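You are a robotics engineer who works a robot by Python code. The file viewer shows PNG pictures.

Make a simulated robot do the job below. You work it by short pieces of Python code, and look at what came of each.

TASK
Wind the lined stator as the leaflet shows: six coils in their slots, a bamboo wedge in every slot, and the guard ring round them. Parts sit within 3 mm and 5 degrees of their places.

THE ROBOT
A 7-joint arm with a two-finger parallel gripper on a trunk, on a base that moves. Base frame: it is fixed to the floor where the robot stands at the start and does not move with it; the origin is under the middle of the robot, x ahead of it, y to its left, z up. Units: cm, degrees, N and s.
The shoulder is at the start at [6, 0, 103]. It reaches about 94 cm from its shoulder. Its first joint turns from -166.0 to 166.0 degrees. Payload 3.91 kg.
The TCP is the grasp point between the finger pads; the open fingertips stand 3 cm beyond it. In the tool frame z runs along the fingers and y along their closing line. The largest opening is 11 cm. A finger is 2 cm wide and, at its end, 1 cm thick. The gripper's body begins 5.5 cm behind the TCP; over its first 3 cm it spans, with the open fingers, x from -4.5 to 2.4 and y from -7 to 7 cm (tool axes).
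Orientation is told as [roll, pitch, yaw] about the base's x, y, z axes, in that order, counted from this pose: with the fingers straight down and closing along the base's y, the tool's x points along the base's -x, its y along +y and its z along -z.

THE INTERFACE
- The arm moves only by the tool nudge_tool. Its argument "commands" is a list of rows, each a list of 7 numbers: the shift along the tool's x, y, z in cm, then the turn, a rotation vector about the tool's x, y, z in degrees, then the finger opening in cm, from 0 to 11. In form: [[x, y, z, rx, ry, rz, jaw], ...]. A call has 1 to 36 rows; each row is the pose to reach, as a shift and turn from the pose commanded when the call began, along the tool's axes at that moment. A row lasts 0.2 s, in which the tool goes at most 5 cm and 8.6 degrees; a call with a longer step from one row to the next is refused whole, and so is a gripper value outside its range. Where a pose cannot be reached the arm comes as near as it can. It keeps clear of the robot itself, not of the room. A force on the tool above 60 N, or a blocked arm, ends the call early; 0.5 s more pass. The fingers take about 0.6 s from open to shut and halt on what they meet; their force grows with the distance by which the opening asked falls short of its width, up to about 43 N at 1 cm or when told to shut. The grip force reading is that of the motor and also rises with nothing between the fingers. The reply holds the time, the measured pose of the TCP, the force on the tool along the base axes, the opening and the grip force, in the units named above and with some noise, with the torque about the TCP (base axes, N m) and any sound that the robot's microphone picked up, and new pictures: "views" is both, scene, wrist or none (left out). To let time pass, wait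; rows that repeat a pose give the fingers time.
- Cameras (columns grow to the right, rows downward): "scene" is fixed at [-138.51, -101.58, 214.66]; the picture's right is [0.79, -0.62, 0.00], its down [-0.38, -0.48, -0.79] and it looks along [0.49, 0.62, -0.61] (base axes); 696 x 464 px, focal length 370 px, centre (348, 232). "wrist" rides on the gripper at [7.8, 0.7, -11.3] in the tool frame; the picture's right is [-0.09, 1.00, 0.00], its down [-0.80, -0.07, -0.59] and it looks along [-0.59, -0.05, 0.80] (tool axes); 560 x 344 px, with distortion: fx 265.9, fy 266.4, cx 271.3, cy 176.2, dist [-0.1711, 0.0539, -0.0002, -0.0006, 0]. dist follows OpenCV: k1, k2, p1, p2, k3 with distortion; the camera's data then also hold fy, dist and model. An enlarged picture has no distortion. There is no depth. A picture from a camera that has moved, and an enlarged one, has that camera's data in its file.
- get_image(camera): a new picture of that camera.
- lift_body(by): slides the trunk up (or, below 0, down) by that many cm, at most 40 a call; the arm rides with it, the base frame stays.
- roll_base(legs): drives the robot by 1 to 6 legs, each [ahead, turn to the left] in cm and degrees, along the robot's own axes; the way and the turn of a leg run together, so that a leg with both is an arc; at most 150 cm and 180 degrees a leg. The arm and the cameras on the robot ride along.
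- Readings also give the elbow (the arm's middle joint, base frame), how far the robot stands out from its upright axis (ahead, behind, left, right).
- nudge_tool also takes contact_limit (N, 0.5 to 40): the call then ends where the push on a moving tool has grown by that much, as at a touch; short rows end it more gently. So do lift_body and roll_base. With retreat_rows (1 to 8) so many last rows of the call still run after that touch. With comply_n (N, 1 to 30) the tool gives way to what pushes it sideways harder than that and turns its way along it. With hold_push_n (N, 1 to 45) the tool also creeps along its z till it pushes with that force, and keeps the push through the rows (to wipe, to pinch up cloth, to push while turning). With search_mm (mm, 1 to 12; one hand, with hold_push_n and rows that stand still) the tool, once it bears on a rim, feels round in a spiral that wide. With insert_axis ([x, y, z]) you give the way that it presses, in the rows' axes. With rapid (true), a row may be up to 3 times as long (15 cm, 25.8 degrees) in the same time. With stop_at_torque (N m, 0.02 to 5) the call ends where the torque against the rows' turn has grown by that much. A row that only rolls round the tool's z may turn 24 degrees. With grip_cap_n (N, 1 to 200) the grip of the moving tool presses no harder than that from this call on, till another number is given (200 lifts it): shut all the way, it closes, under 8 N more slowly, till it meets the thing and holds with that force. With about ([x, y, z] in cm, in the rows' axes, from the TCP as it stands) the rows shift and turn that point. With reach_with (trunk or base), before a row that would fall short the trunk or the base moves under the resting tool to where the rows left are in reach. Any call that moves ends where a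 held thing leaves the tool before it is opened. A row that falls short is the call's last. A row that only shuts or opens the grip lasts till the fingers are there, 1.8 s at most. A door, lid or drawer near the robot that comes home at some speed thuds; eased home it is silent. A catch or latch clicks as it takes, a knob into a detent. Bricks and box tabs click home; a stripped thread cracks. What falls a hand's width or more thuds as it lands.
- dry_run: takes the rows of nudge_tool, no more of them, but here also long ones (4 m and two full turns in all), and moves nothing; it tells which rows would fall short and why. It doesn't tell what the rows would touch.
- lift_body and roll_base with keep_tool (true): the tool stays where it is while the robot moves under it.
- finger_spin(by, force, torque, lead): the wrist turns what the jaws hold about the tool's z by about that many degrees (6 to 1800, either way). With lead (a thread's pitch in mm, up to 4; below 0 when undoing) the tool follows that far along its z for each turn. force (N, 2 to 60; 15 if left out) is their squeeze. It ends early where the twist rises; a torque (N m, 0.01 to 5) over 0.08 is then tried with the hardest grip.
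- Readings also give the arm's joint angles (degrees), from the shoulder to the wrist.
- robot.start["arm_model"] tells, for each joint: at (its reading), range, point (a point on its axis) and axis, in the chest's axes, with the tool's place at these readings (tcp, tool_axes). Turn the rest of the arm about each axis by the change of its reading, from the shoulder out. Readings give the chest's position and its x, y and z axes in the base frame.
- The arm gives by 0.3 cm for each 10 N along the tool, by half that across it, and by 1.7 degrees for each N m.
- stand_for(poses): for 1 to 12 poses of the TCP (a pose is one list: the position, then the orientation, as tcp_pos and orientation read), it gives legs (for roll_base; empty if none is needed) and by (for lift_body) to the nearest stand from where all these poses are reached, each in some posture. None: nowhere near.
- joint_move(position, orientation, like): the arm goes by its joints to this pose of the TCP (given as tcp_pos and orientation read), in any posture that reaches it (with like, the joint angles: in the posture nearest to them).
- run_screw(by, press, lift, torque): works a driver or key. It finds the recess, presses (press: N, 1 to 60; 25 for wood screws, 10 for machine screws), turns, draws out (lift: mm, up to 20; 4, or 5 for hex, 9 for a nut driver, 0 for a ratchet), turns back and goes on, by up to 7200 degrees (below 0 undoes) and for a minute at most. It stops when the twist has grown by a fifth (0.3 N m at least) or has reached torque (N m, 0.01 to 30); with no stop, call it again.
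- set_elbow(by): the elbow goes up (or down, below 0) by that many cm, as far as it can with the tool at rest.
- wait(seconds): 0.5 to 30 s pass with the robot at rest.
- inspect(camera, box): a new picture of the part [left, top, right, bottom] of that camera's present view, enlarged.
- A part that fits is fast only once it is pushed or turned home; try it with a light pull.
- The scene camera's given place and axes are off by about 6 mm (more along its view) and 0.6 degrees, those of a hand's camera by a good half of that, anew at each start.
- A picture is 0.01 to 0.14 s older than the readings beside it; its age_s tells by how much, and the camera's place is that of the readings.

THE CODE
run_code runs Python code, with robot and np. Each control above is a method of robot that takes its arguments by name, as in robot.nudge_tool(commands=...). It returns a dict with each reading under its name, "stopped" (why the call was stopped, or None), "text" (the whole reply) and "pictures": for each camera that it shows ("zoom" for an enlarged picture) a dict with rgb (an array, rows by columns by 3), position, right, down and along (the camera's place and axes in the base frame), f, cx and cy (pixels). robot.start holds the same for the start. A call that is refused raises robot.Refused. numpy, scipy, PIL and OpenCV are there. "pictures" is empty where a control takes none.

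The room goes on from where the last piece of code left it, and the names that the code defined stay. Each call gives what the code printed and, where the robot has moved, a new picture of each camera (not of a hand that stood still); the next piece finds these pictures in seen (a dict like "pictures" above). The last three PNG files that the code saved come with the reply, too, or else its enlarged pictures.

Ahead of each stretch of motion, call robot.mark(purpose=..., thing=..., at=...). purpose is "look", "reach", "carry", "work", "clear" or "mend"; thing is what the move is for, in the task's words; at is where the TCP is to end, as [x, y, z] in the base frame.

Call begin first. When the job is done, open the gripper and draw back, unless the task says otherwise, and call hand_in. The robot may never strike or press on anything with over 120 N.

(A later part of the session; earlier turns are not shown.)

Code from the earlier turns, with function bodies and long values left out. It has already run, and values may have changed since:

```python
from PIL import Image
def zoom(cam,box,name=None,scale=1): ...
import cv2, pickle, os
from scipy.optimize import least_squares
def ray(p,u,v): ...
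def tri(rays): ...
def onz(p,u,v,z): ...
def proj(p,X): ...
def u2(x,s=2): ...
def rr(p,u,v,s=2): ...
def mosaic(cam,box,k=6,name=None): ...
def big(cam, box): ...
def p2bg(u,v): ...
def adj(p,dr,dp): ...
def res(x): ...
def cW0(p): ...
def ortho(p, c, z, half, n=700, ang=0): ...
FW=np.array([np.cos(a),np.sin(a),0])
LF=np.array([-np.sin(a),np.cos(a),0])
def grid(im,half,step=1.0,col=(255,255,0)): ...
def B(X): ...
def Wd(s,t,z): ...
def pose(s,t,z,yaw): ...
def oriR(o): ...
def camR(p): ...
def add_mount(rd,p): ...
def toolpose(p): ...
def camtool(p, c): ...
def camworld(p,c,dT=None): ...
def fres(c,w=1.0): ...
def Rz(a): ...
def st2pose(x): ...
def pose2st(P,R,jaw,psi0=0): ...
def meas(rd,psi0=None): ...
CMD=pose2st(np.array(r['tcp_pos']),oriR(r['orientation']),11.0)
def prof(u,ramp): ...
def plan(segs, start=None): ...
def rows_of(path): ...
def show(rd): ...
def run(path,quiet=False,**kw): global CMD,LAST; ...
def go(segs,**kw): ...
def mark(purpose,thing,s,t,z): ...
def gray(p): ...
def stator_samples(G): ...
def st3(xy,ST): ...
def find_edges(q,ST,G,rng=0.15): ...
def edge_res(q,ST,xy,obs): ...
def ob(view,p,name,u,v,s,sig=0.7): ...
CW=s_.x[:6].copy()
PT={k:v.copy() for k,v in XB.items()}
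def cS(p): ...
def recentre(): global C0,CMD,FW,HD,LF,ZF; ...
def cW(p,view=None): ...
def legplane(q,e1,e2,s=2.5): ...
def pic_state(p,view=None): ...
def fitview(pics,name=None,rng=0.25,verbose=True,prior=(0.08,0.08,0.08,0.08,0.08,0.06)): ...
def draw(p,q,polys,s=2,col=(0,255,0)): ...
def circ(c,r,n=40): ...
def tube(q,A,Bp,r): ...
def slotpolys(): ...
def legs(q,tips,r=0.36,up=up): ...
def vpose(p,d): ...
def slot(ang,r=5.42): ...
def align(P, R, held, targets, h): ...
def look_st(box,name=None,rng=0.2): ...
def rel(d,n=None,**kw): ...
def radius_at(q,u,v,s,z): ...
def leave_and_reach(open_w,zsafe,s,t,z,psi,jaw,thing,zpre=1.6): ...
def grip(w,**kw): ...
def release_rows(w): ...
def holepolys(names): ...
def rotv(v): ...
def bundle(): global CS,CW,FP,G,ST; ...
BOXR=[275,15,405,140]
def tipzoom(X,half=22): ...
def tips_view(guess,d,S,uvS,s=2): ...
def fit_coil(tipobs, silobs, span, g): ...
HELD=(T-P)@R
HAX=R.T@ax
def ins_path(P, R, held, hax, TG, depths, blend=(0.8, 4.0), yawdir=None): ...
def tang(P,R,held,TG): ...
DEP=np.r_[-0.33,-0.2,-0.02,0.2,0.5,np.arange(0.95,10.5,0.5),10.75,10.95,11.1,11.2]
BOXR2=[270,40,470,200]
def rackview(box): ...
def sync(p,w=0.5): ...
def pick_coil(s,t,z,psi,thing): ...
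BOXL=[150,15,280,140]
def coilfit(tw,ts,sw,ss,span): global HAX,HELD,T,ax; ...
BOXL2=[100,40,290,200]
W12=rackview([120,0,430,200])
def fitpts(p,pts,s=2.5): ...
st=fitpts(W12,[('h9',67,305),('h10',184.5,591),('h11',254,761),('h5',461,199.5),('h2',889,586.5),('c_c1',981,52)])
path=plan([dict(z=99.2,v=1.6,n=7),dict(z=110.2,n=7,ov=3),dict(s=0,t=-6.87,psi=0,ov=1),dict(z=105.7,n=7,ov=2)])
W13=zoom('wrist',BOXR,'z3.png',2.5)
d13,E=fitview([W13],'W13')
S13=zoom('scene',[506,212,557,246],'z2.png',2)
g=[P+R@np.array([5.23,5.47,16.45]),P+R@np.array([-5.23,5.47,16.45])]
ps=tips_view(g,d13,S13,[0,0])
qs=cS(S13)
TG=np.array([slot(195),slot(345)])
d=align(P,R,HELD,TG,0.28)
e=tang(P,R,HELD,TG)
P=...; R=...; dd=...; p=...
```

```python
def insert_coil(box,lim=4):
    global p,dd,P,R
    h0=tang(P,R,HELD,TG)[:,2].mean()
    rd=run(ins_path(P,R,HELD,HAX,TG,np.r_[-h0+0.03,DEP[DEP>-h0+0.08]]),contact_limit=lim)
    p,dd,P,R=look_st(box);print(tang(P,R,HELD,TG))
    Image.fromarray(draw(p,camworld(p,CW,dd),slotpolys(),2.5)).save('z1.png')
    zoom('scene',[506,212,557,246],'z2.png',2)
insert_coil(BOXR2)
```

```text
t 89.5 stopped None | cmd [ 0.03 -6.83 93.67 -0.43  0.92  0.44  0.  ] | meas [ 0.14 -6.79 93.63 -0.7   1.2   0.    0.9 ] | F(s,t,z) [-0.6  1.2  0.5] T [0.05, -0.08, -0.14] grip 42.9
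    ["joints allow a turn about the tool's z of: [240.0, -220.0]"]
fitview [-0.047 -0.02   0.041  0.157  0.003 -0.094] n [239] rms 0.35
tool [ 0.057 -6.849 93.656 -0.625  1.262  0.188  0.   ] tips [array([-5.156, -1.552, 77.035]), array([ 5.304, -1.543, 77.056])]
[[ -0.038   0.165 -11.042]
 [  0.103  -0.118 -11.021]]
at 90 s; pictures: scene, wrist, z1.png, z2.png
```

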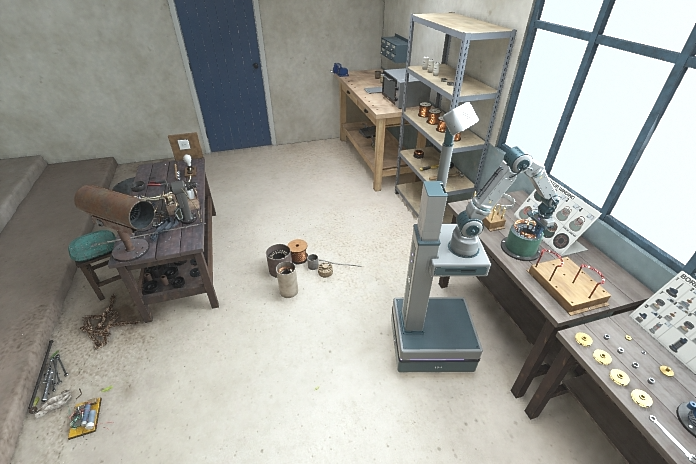

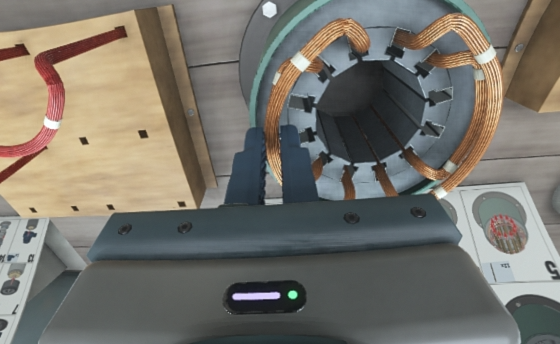

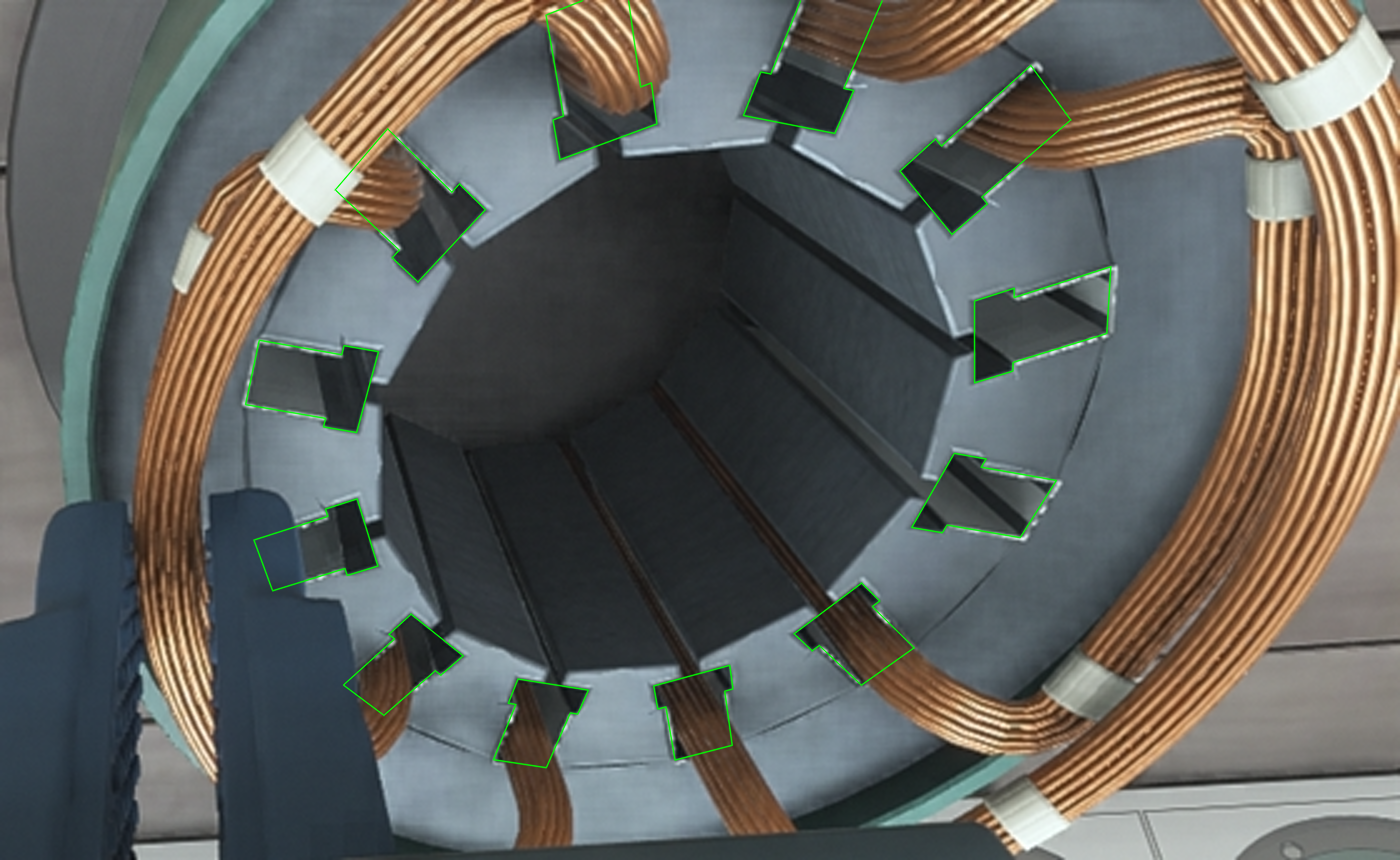

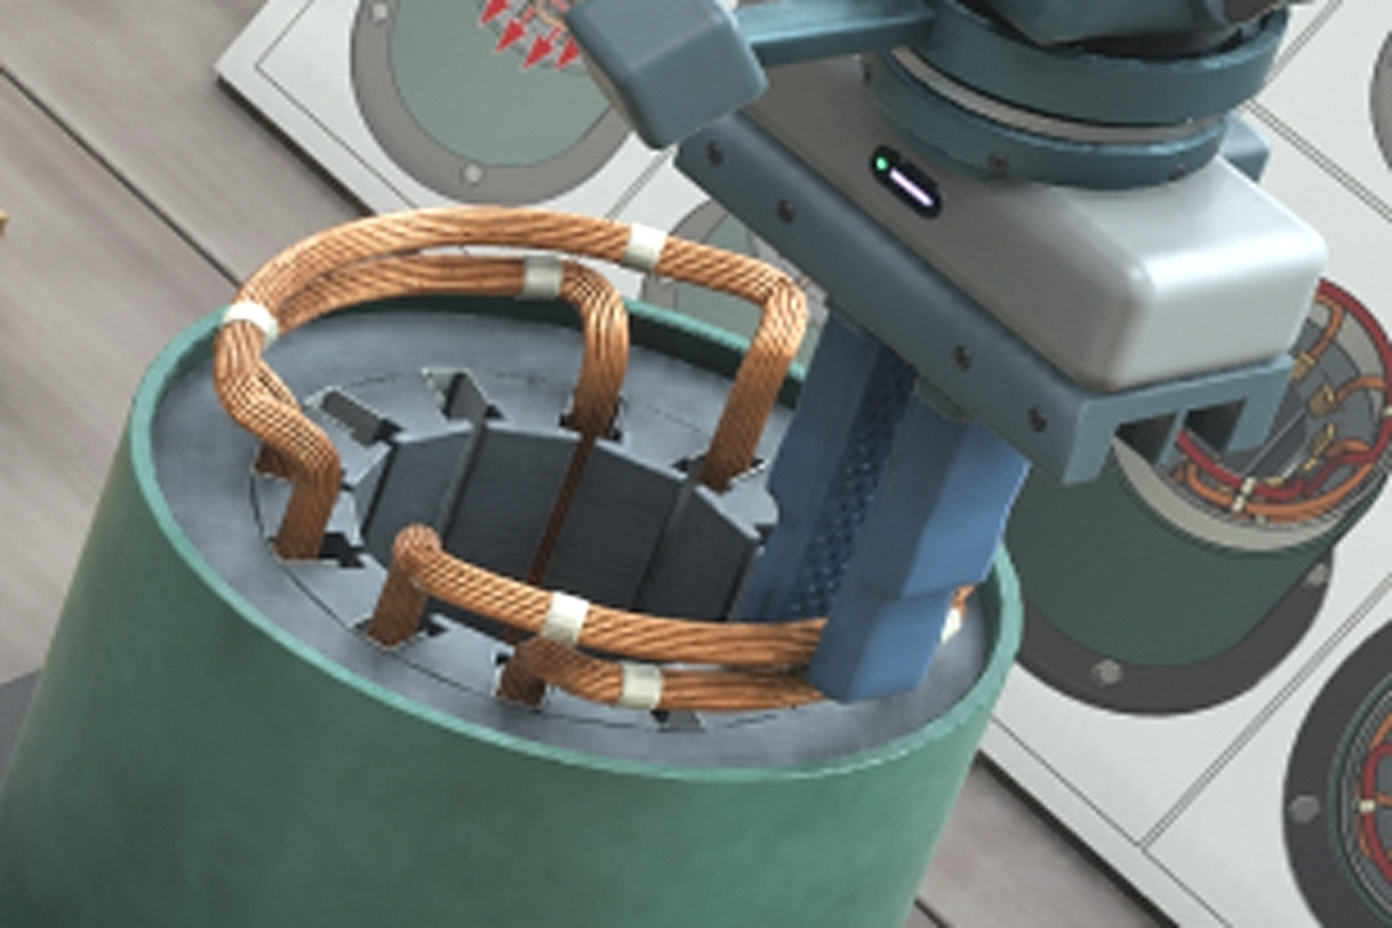

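```python
CMD[:6]=0.5*(meas(LAST)+pose2st(P,R,0,0))[:6];CMD[4:6]=[1.0,0.2]
mark('clear','second large orange coil (right)',0,-6.9,99)
grip(2.0,quiet=True)
mark('reach','red coil',-1.8,-24.99,94.25)
path=plan([dict(z=100,n=6),dict(s=-1.8,t=-24.99,psi=-90,a=0,b=0,jaw=3.2,ov=3),dict(z=96.8,n=6,ov=5)])
rd=run(path)
W14=rackview([190,0,500,200])
```

```text
t 94.4 stopped None | cmd [ -1.8  -24.99  96.8  -90.     0.     0.     3.2 ] | meas [ -1.72 -25.02  96.64 -89.5   -0.2    0.     3.19] | F(s,t,z) [-0.1  0.4 -0.1] T [0.02, -0.01, 0.02] grip 0.1
    ["joints allow a turn about the tool's z of: [170.0, -280.0]"]
picture [ -1.534 -25.039  96.701 -89.559  -0.148   0.09    3.2  ]
at 94 s; pictures: scene, wrist, z1.png
```

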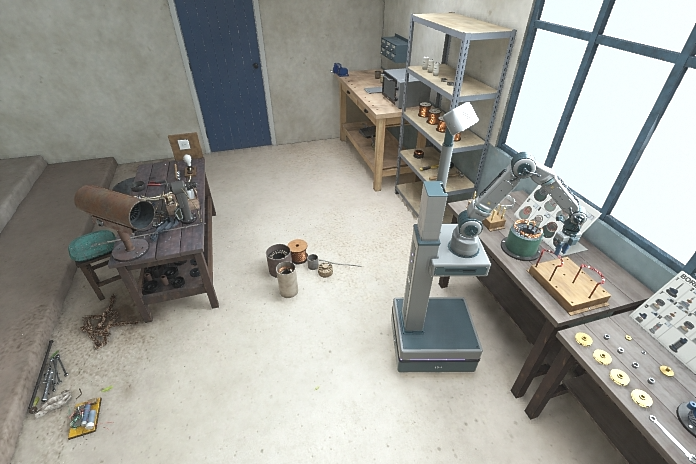

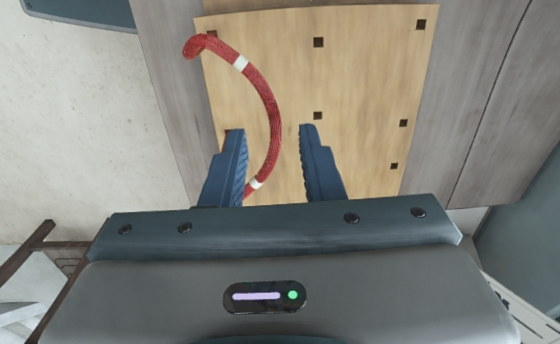

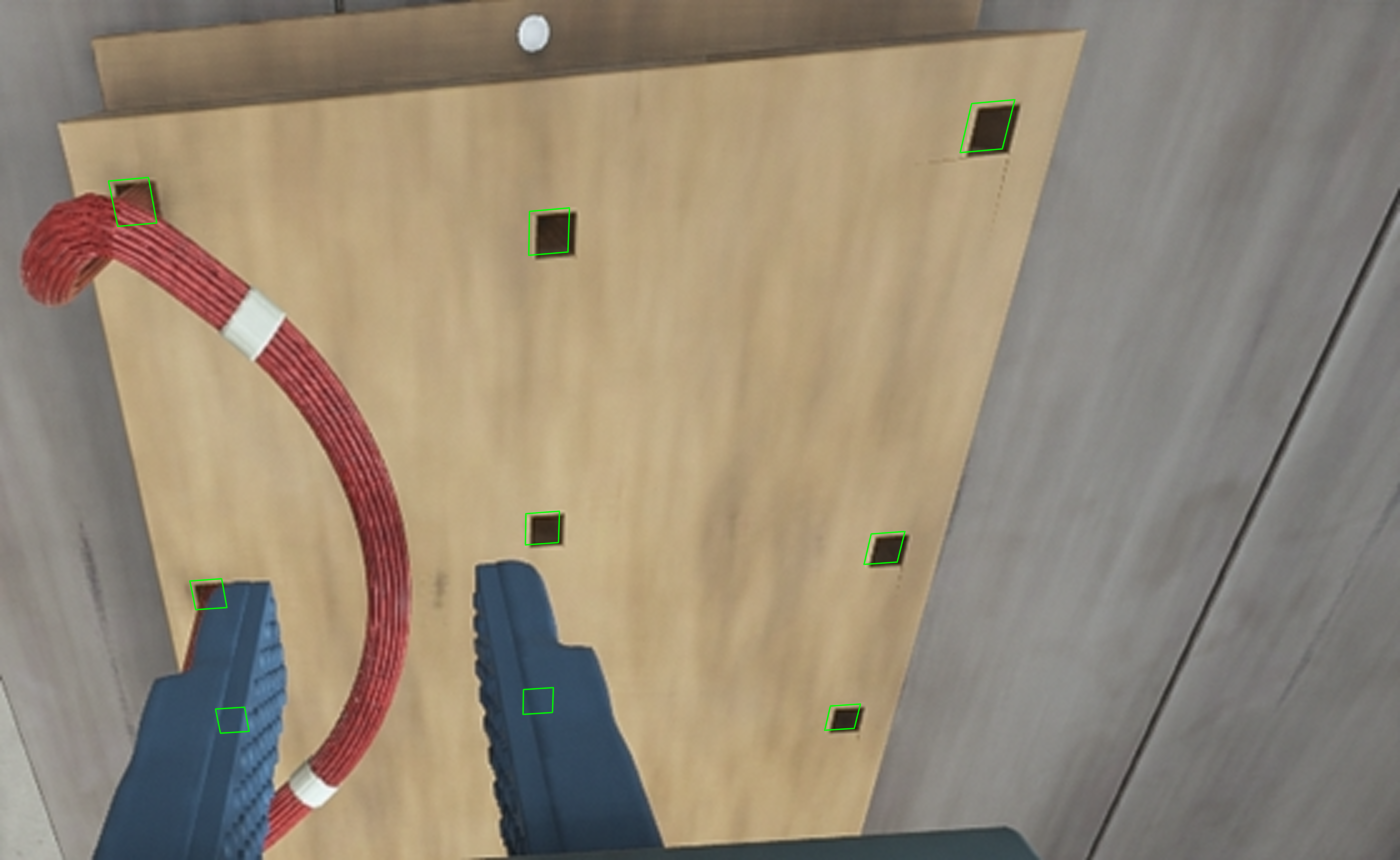

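```python
st=fitpts(W14,[('h8',555,234),('h12',993,130),('h7',546,529.5),('h11',888,550),('h10',845.5,720),('screw',534,33),('c_c2',59,122),('c_f1',93,40)])
CMD[:4]=st[:4];CMD[4:6]=0
pick_coil(-1.8,-24.99,94.25,-90,'red coil')
mark('carry','red coil (back)',6.6,0,94.8)
path=plan([dict(z=100.5,v=1.6,n=7),dict(z=111.2,n=7,ov=3),dict(s=6.57,t=0,psi=-90,ov=2),dict(z=107.1,n=6,ov=1)])
print(robot.dry_run(commands=rows_of(path))['text'],len(path))
rd=run(path)
W15=zoom('wrist',BOXL,'z3.png',2.5);d15,E=fitview([W15],'W15');print(pic_state(W15,'W15'))
S15=zoom('scene',[506,209,557,243],'z2.png',2)
P,R=vpose(W15,d15)
g=[P+R@np.array([5.23,-5.17,17.75]),P+R@np.array([-5.23,-5.17,17.75])];print([B(x) for x in g])
ps=tips_view(g,d15,S15,[0,0]);qs=cS(S15)
for p_,X in zip(ps,g): print((proj(camworld(p_,CW,d15),X)+.5)*2-.5,(proj(qs,X)+.5)*2-.5)
```

```text
fitpts [ 0.024 -0.003  0.034 -0.118  0.119 -0.013] [ -1.687 -24.97   96.688 -89.525  -0.142   0.113   3.2  ] [-0.1  0.3 -0.1 -0.2  0.6  0.3  0.4  0.1  0.4 -0.6 -0.3 -0.3 -0.3  0.7 -0.4 -0.8]
t 96.2 stopped None | cmd [ -1.8  -24.99  94.25 -90.     0.     0.     0.  ] | meas [ -1.71 -25.05  94.15 -90.1    0.2    0.1    0.9 ] | F(s,t,z) [0.8 1.2 1.7] T [0.0, -0.02, -0.08] grip 43.4
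    ['mean force: [0.5, 0.14, 0.51]', "joints allow a turn about the tool's z of: [170.0, -280.0]"]
every row is in reach 24
t 101.4 stopped None | cmd [  6.57   0.   107.1  -90.     0.     0.     0.  ] | meas [  6.53  -0.06 106.99 -90.1    0.2    0.     0.9 ] | F(s,t,z) [-0.5 -0.5 -1.5] T [0.0, -0.06, -0.04] grip 43.1
    ["joints allow a turn about the tool's z of: [80.0, -320.0]"]
fitview [ 0.023  0.037 -0.025 -0.176  0.073 -0.046] n [190] rms 0.34
[  6.636  -0.051 107.151 -90.04    0.227   0.149   0.   ]
[array([ 1.399,  5.229, 89.436]), array([ 1.392, -5.231, 89.408])]
[[601.675 350.409]] [[472.445 415.91 ]]
[[591.908 351.155]] [[809.277 717.642]]
at 101 s; pictures: scene, wrist, z3.png, z2.png, z1.png
```

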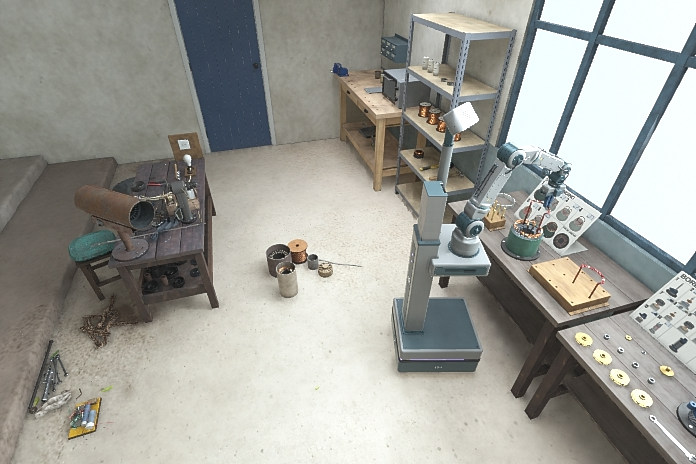

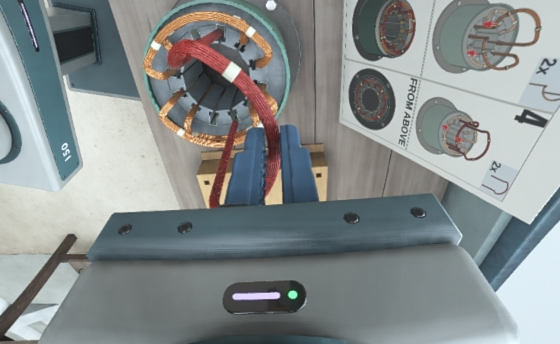

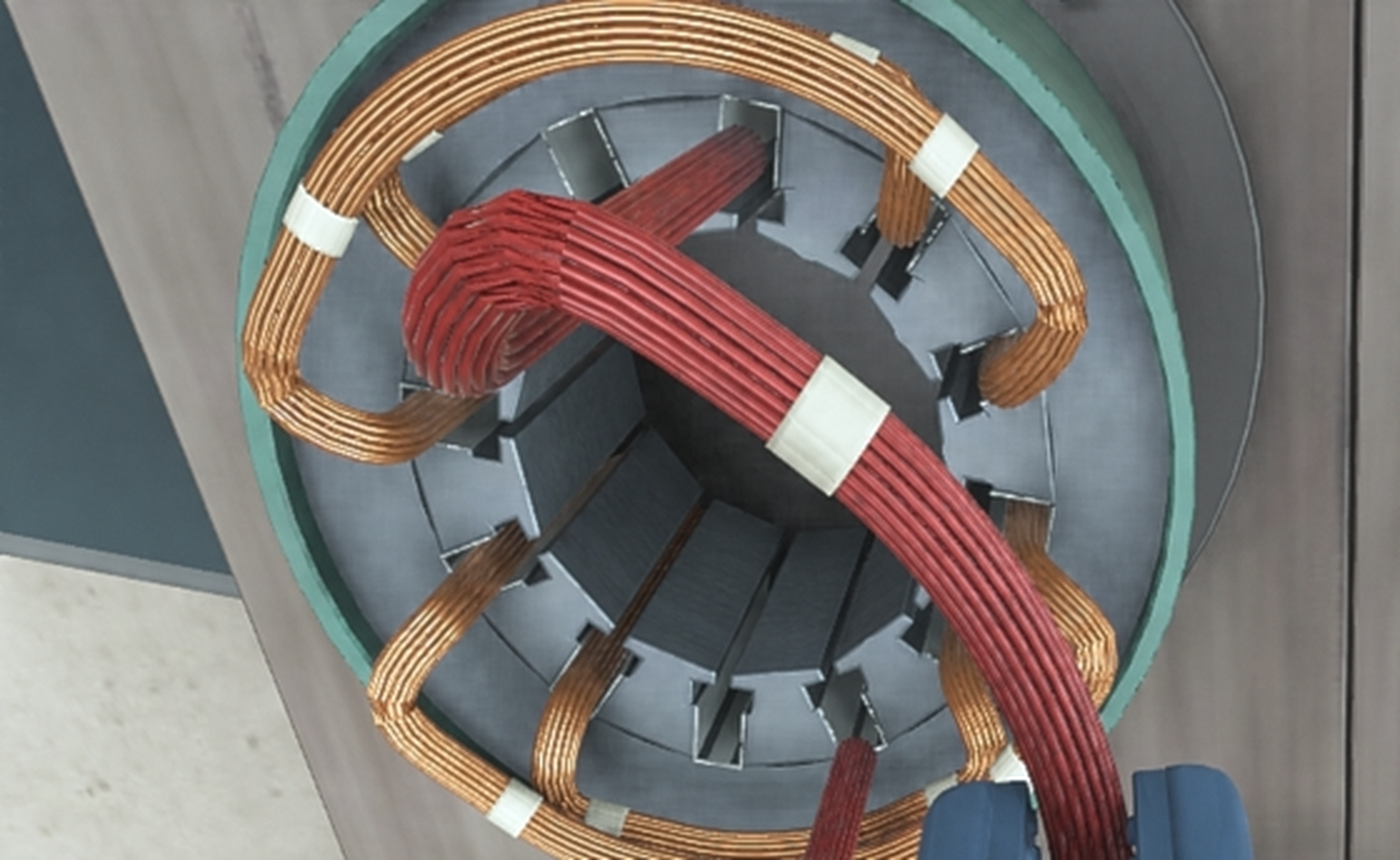

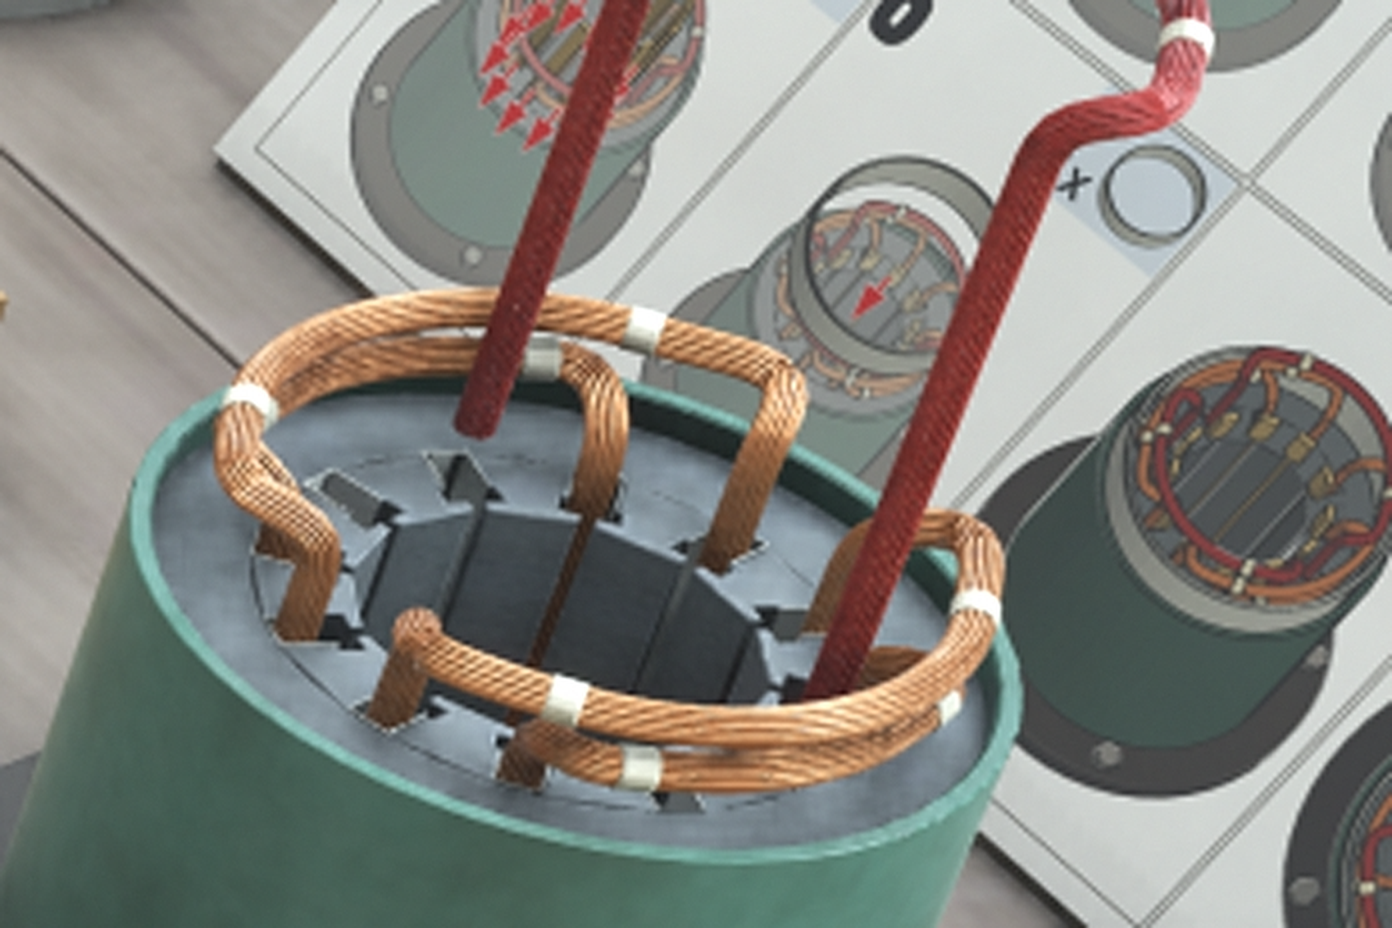

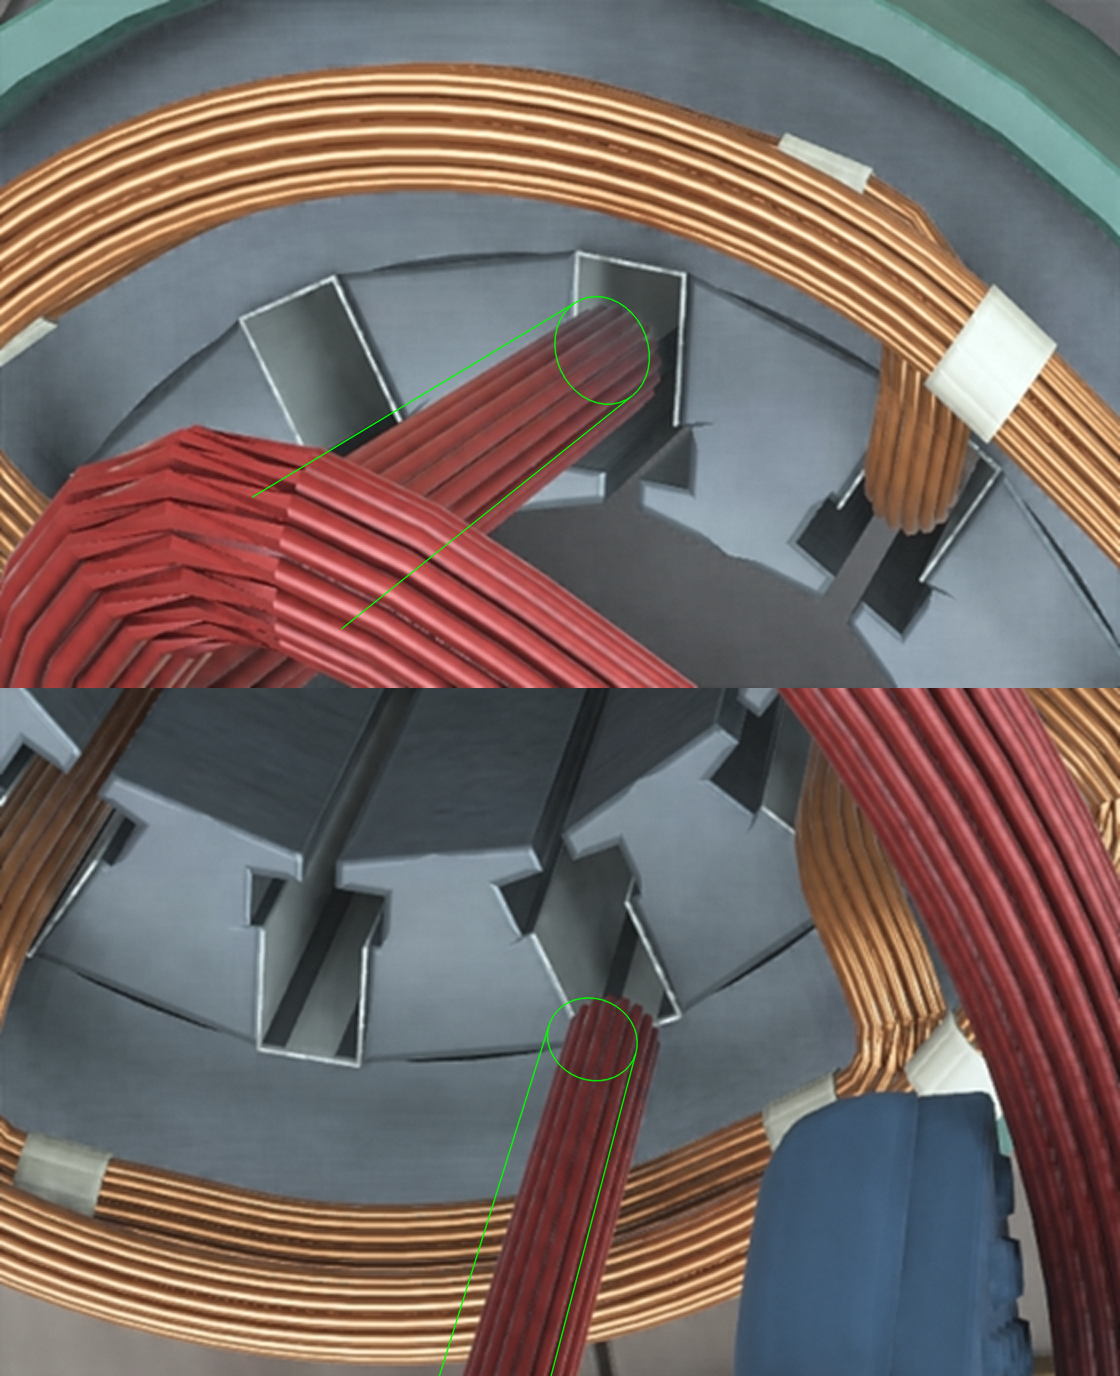

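```python
qa,qb=[camworld(p_,CW,d15) for p_ in ps]
coilfit([(614,357),(614,349)],[(474,425),None],[[(580,311),(350,455),(650,399),(487,536)],[(566,345),(464,686),(657,365),(576,686)]],[[(456,415),(600,5),(495,425),(645,10)],[(806,692),(1015,165),(850,692),(1057,175)]],10.46)
TG=np.array([slot(75),slot(285)])
d=align(P,R,HELD,TG,0.45);print(d)
if np.abs(d[:2]).max()<0.5 and abs(d[3])<3:
    rd=go([rel(d,3)])
    p,dd,P,R=look_st(BOXL);print(tang(P,R,HELD,TG),align(P,R,HELD,TG,0.4),'lean',np.degrees([(R@HAX)@FW,(R@HAX)@LF]))
```

```text
tips [ 1.453  5.153 89.233] [ 1.557 -5.307 89.232] lean(s,t) deg [-0.104 -0.007] r 0.406 res [-0.  -0.  -0.   0.   0.   0.1  0.4 -0.   0.4  0.8  0.3 -0.4 -0.   0.2 -0.3  0.8 -0.4 -0.8 -0.3 -0.4 -0.8 -0.7  0.3]
[[ 5.154 -5.115 17.952]
 [-5.306 -5.004 17.926]] [ 0.002 -0.006 -1.   ]
[-0.102  0.026 -0.705 -0.568  0.     0.     0.   ]
t 102.4 stopped None | cmd [  6.47   0.03 106.39 -90.57   0.     0.     0.  ] | meas [  6.48   0.01 106.16 -90.6    0.1    0.     0.9 ] | F(s,t,z) [-0.4 -0.1 -1.9] T [-0.01, -0.06, -0.03] grip 43.0
    ["joints allow a turn about the tool's z of: [80.0, -320.0]"]
fitview [ 0.005  0.06  -0.03  -0.169  0.022  0.039] n [181] rms 0.33
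tool [  6.541   0.04  106.264 -90.534   0.131   0.063   0.   ] tips [array([ 1.433,  5.262, 88.329]), array([ 1.447, -5.198, 88.344])]
[[ 0.033 -0.023  0.252]
 [-0.024  0.052  0.266]] [-0.037 -0.038  0.141 -0.073  0.     0.     0.   ] lean [-0.199  0.08 ]
at 102 s; pictures: scene, wrist, z1.png
```

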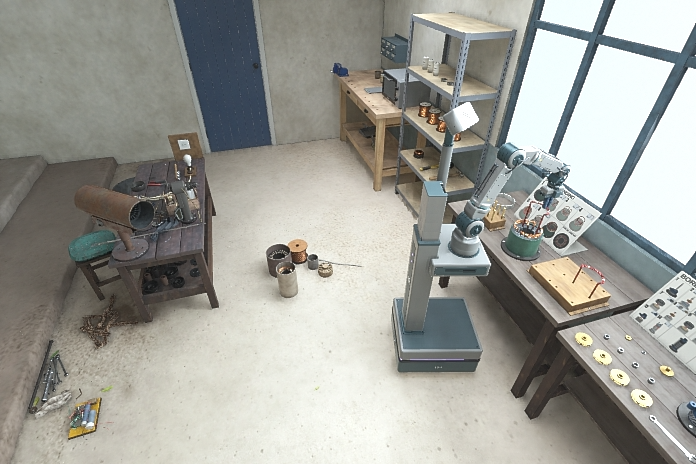

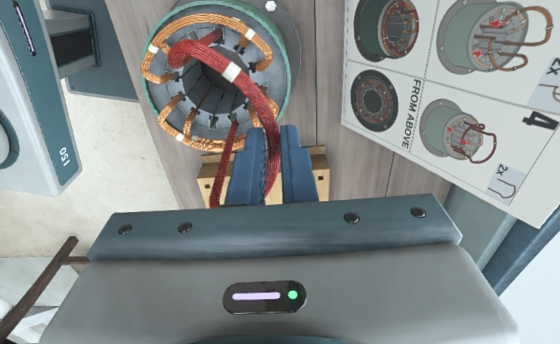

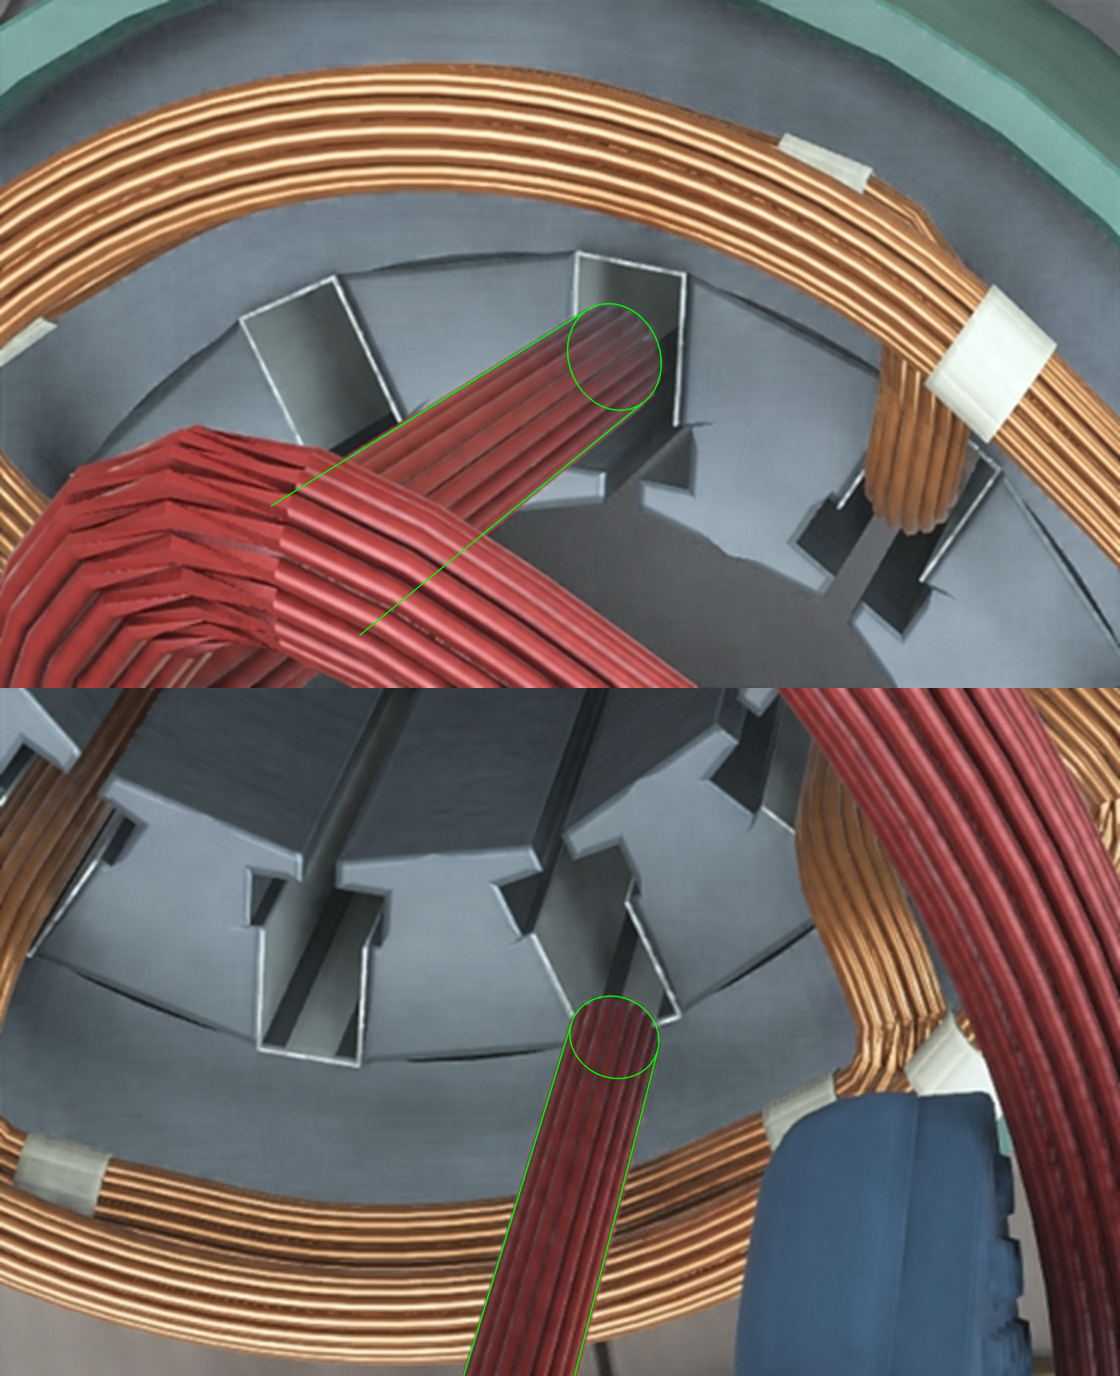

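```python
W15l=zoom('wrist',[335,0,560,230]);W15m=zoom('wrist',[340,0,430,140])
insert_coil(BOXL2)
```

```text
t 108.2 stopped None | cmd [  6.49  -0.04  94.92 -90.64   0.2    0.08   0.  ] | meas [  6.62  -0.14  94.97 -90.7    0.4    0.2    0.9 ] | F(s,t,z) [1.2 0.2 2. ] T [0.09, -0.04, -0.01] grip 43.1
    ["joints allow a turn about the tool's z of: [130.0, -320.0]"]
fitview [-0.003 -0.05  -0.035  0.003  0.168 -0.123] n [171] rms 0.34
tool [  6.595  -0.14   94.939 -90.58    0.462   0.221   0.   ] tips [array([ 1.389,  5.136, 77.049]), array([ 1.394, -5.324, 77.034])]
[[ -0.1    -0.012 -11.028]
 [  0.084  -0.032 -11.043]]
at 108 s; pictures: scene, wrist, z1.png, z2.png
```

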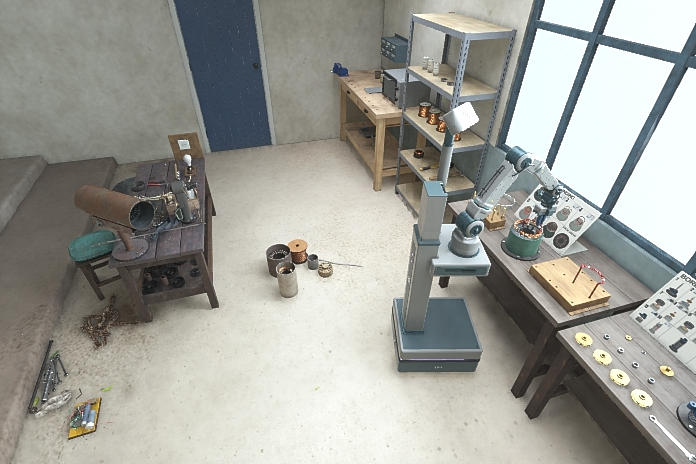

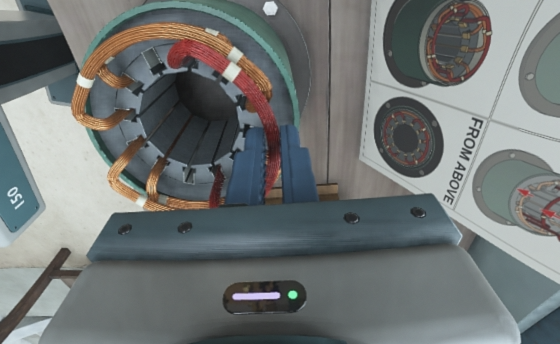

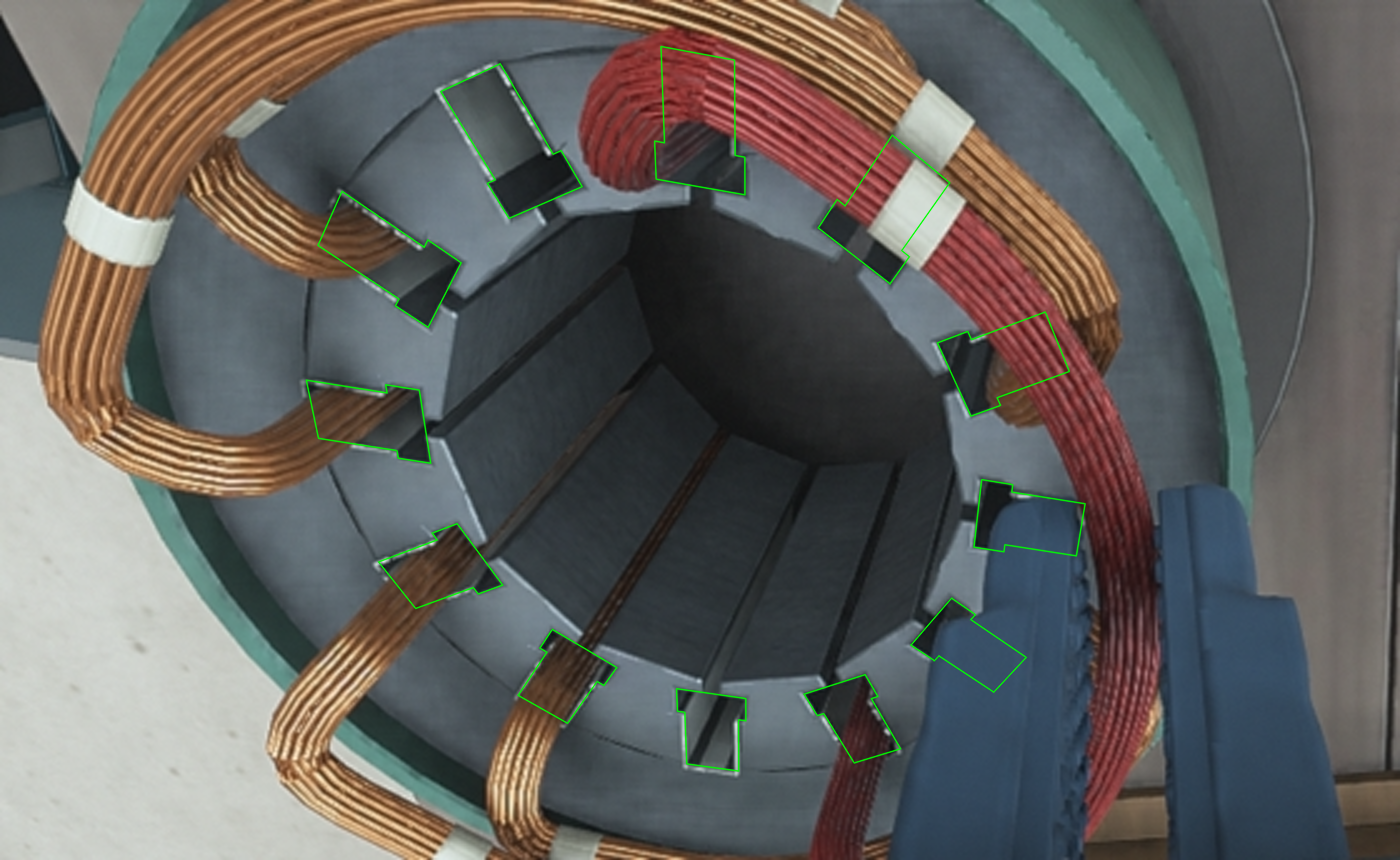

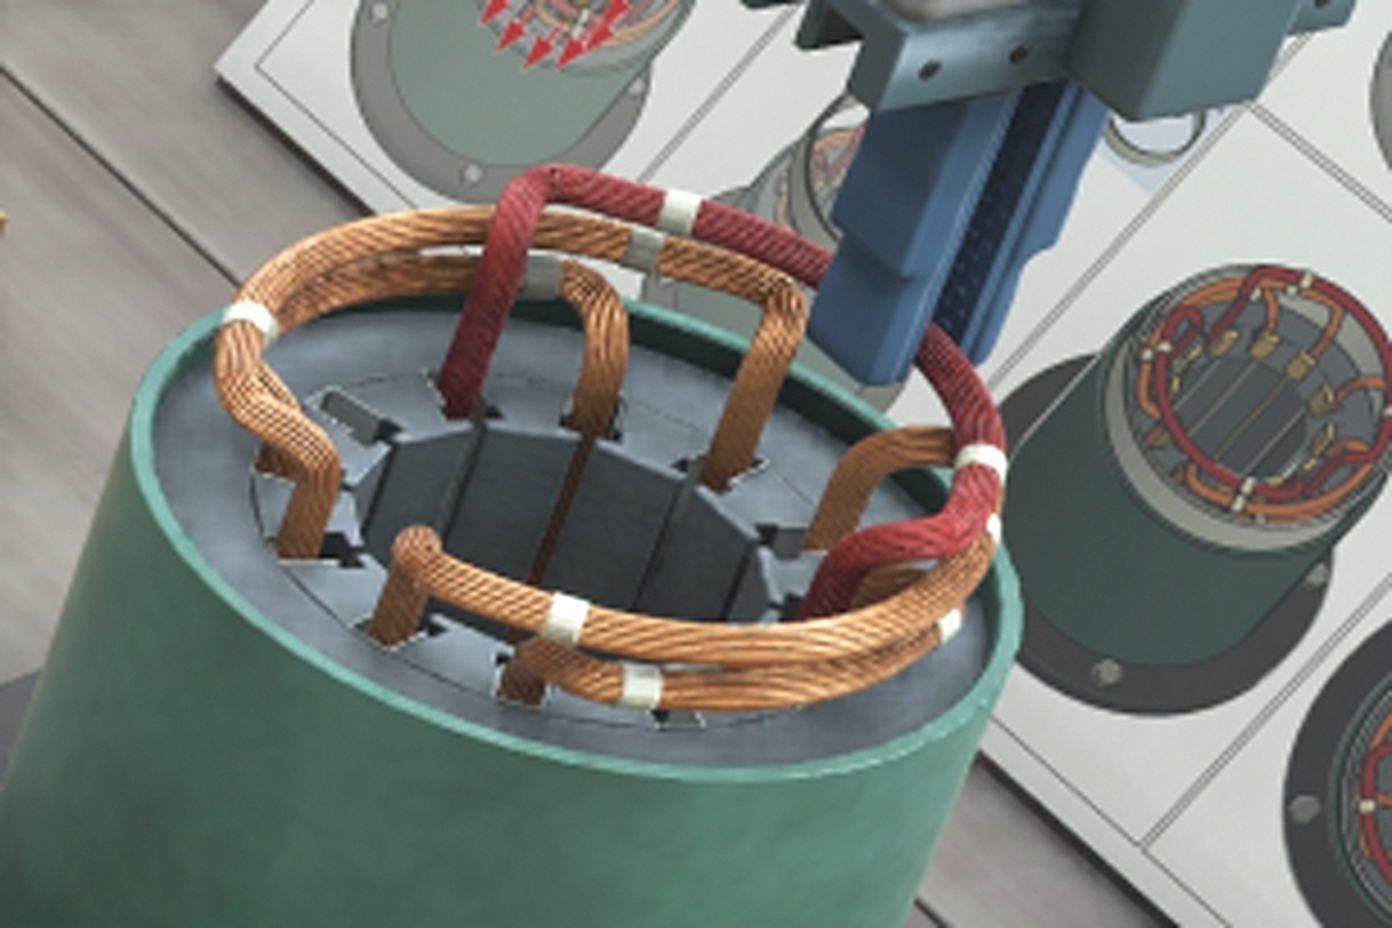

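```python
pl=zoom('wrist',[380,0,500,95]);Image.fromarray(cv2.resize(np.rot90(pl['rgb']).copy(),None,fx=2.5,fy=2.5,interpolation=cv2.INTER_CUBIC)).save('z2.png')
pl=zoom('wrist',[365,90,455,180]);Image.fromarray(cv2.resize(np.rot90(pl['rgb']).copy(),None,fx=2.5,fy=2.5,interpolation=cv2.INTER_CUBIC)).save('z3.png')
CMD[:4]=0.5*(meas(LAST)+pose2st(P,R,0,-90))[:4]
mark('clear','red coil (back)',6.6,0,100)
grip(2.0,quiet=True)
mark('reach','second red coil',8.19,-40.0,94.25)
path=plan([dict(z=100,n=6),dict(s=8.19,t=-40.0,psi=-90,a=0,b=0,jaw=3.2,ov=2),dict(z=96.8,n=6,ov=4)])
rd=run(path)
W16=rackview([120,0,430,200])
```

```text
t 113.3 stopped None | cmd [  8.19 -40.    96.8  -90.     0.     0.     3.2 ] | meas [  7.88 -39.85  96.65 -89.9    0.1    0.1    3.24] | F(s,t,z) [ 0.1  0.4 -0.9] T [0.0, 0.01, -0.01] grip 0.0
    ["joints allow a turn about the tool's z of: [150.0, -250.0]"]
picture [  7.926 -39.872  96.851 -89.909   0.25    0.117   3.2  ]
at 113 s; pictures: scene, wrist, z2.png, z3.png, z1.png
```

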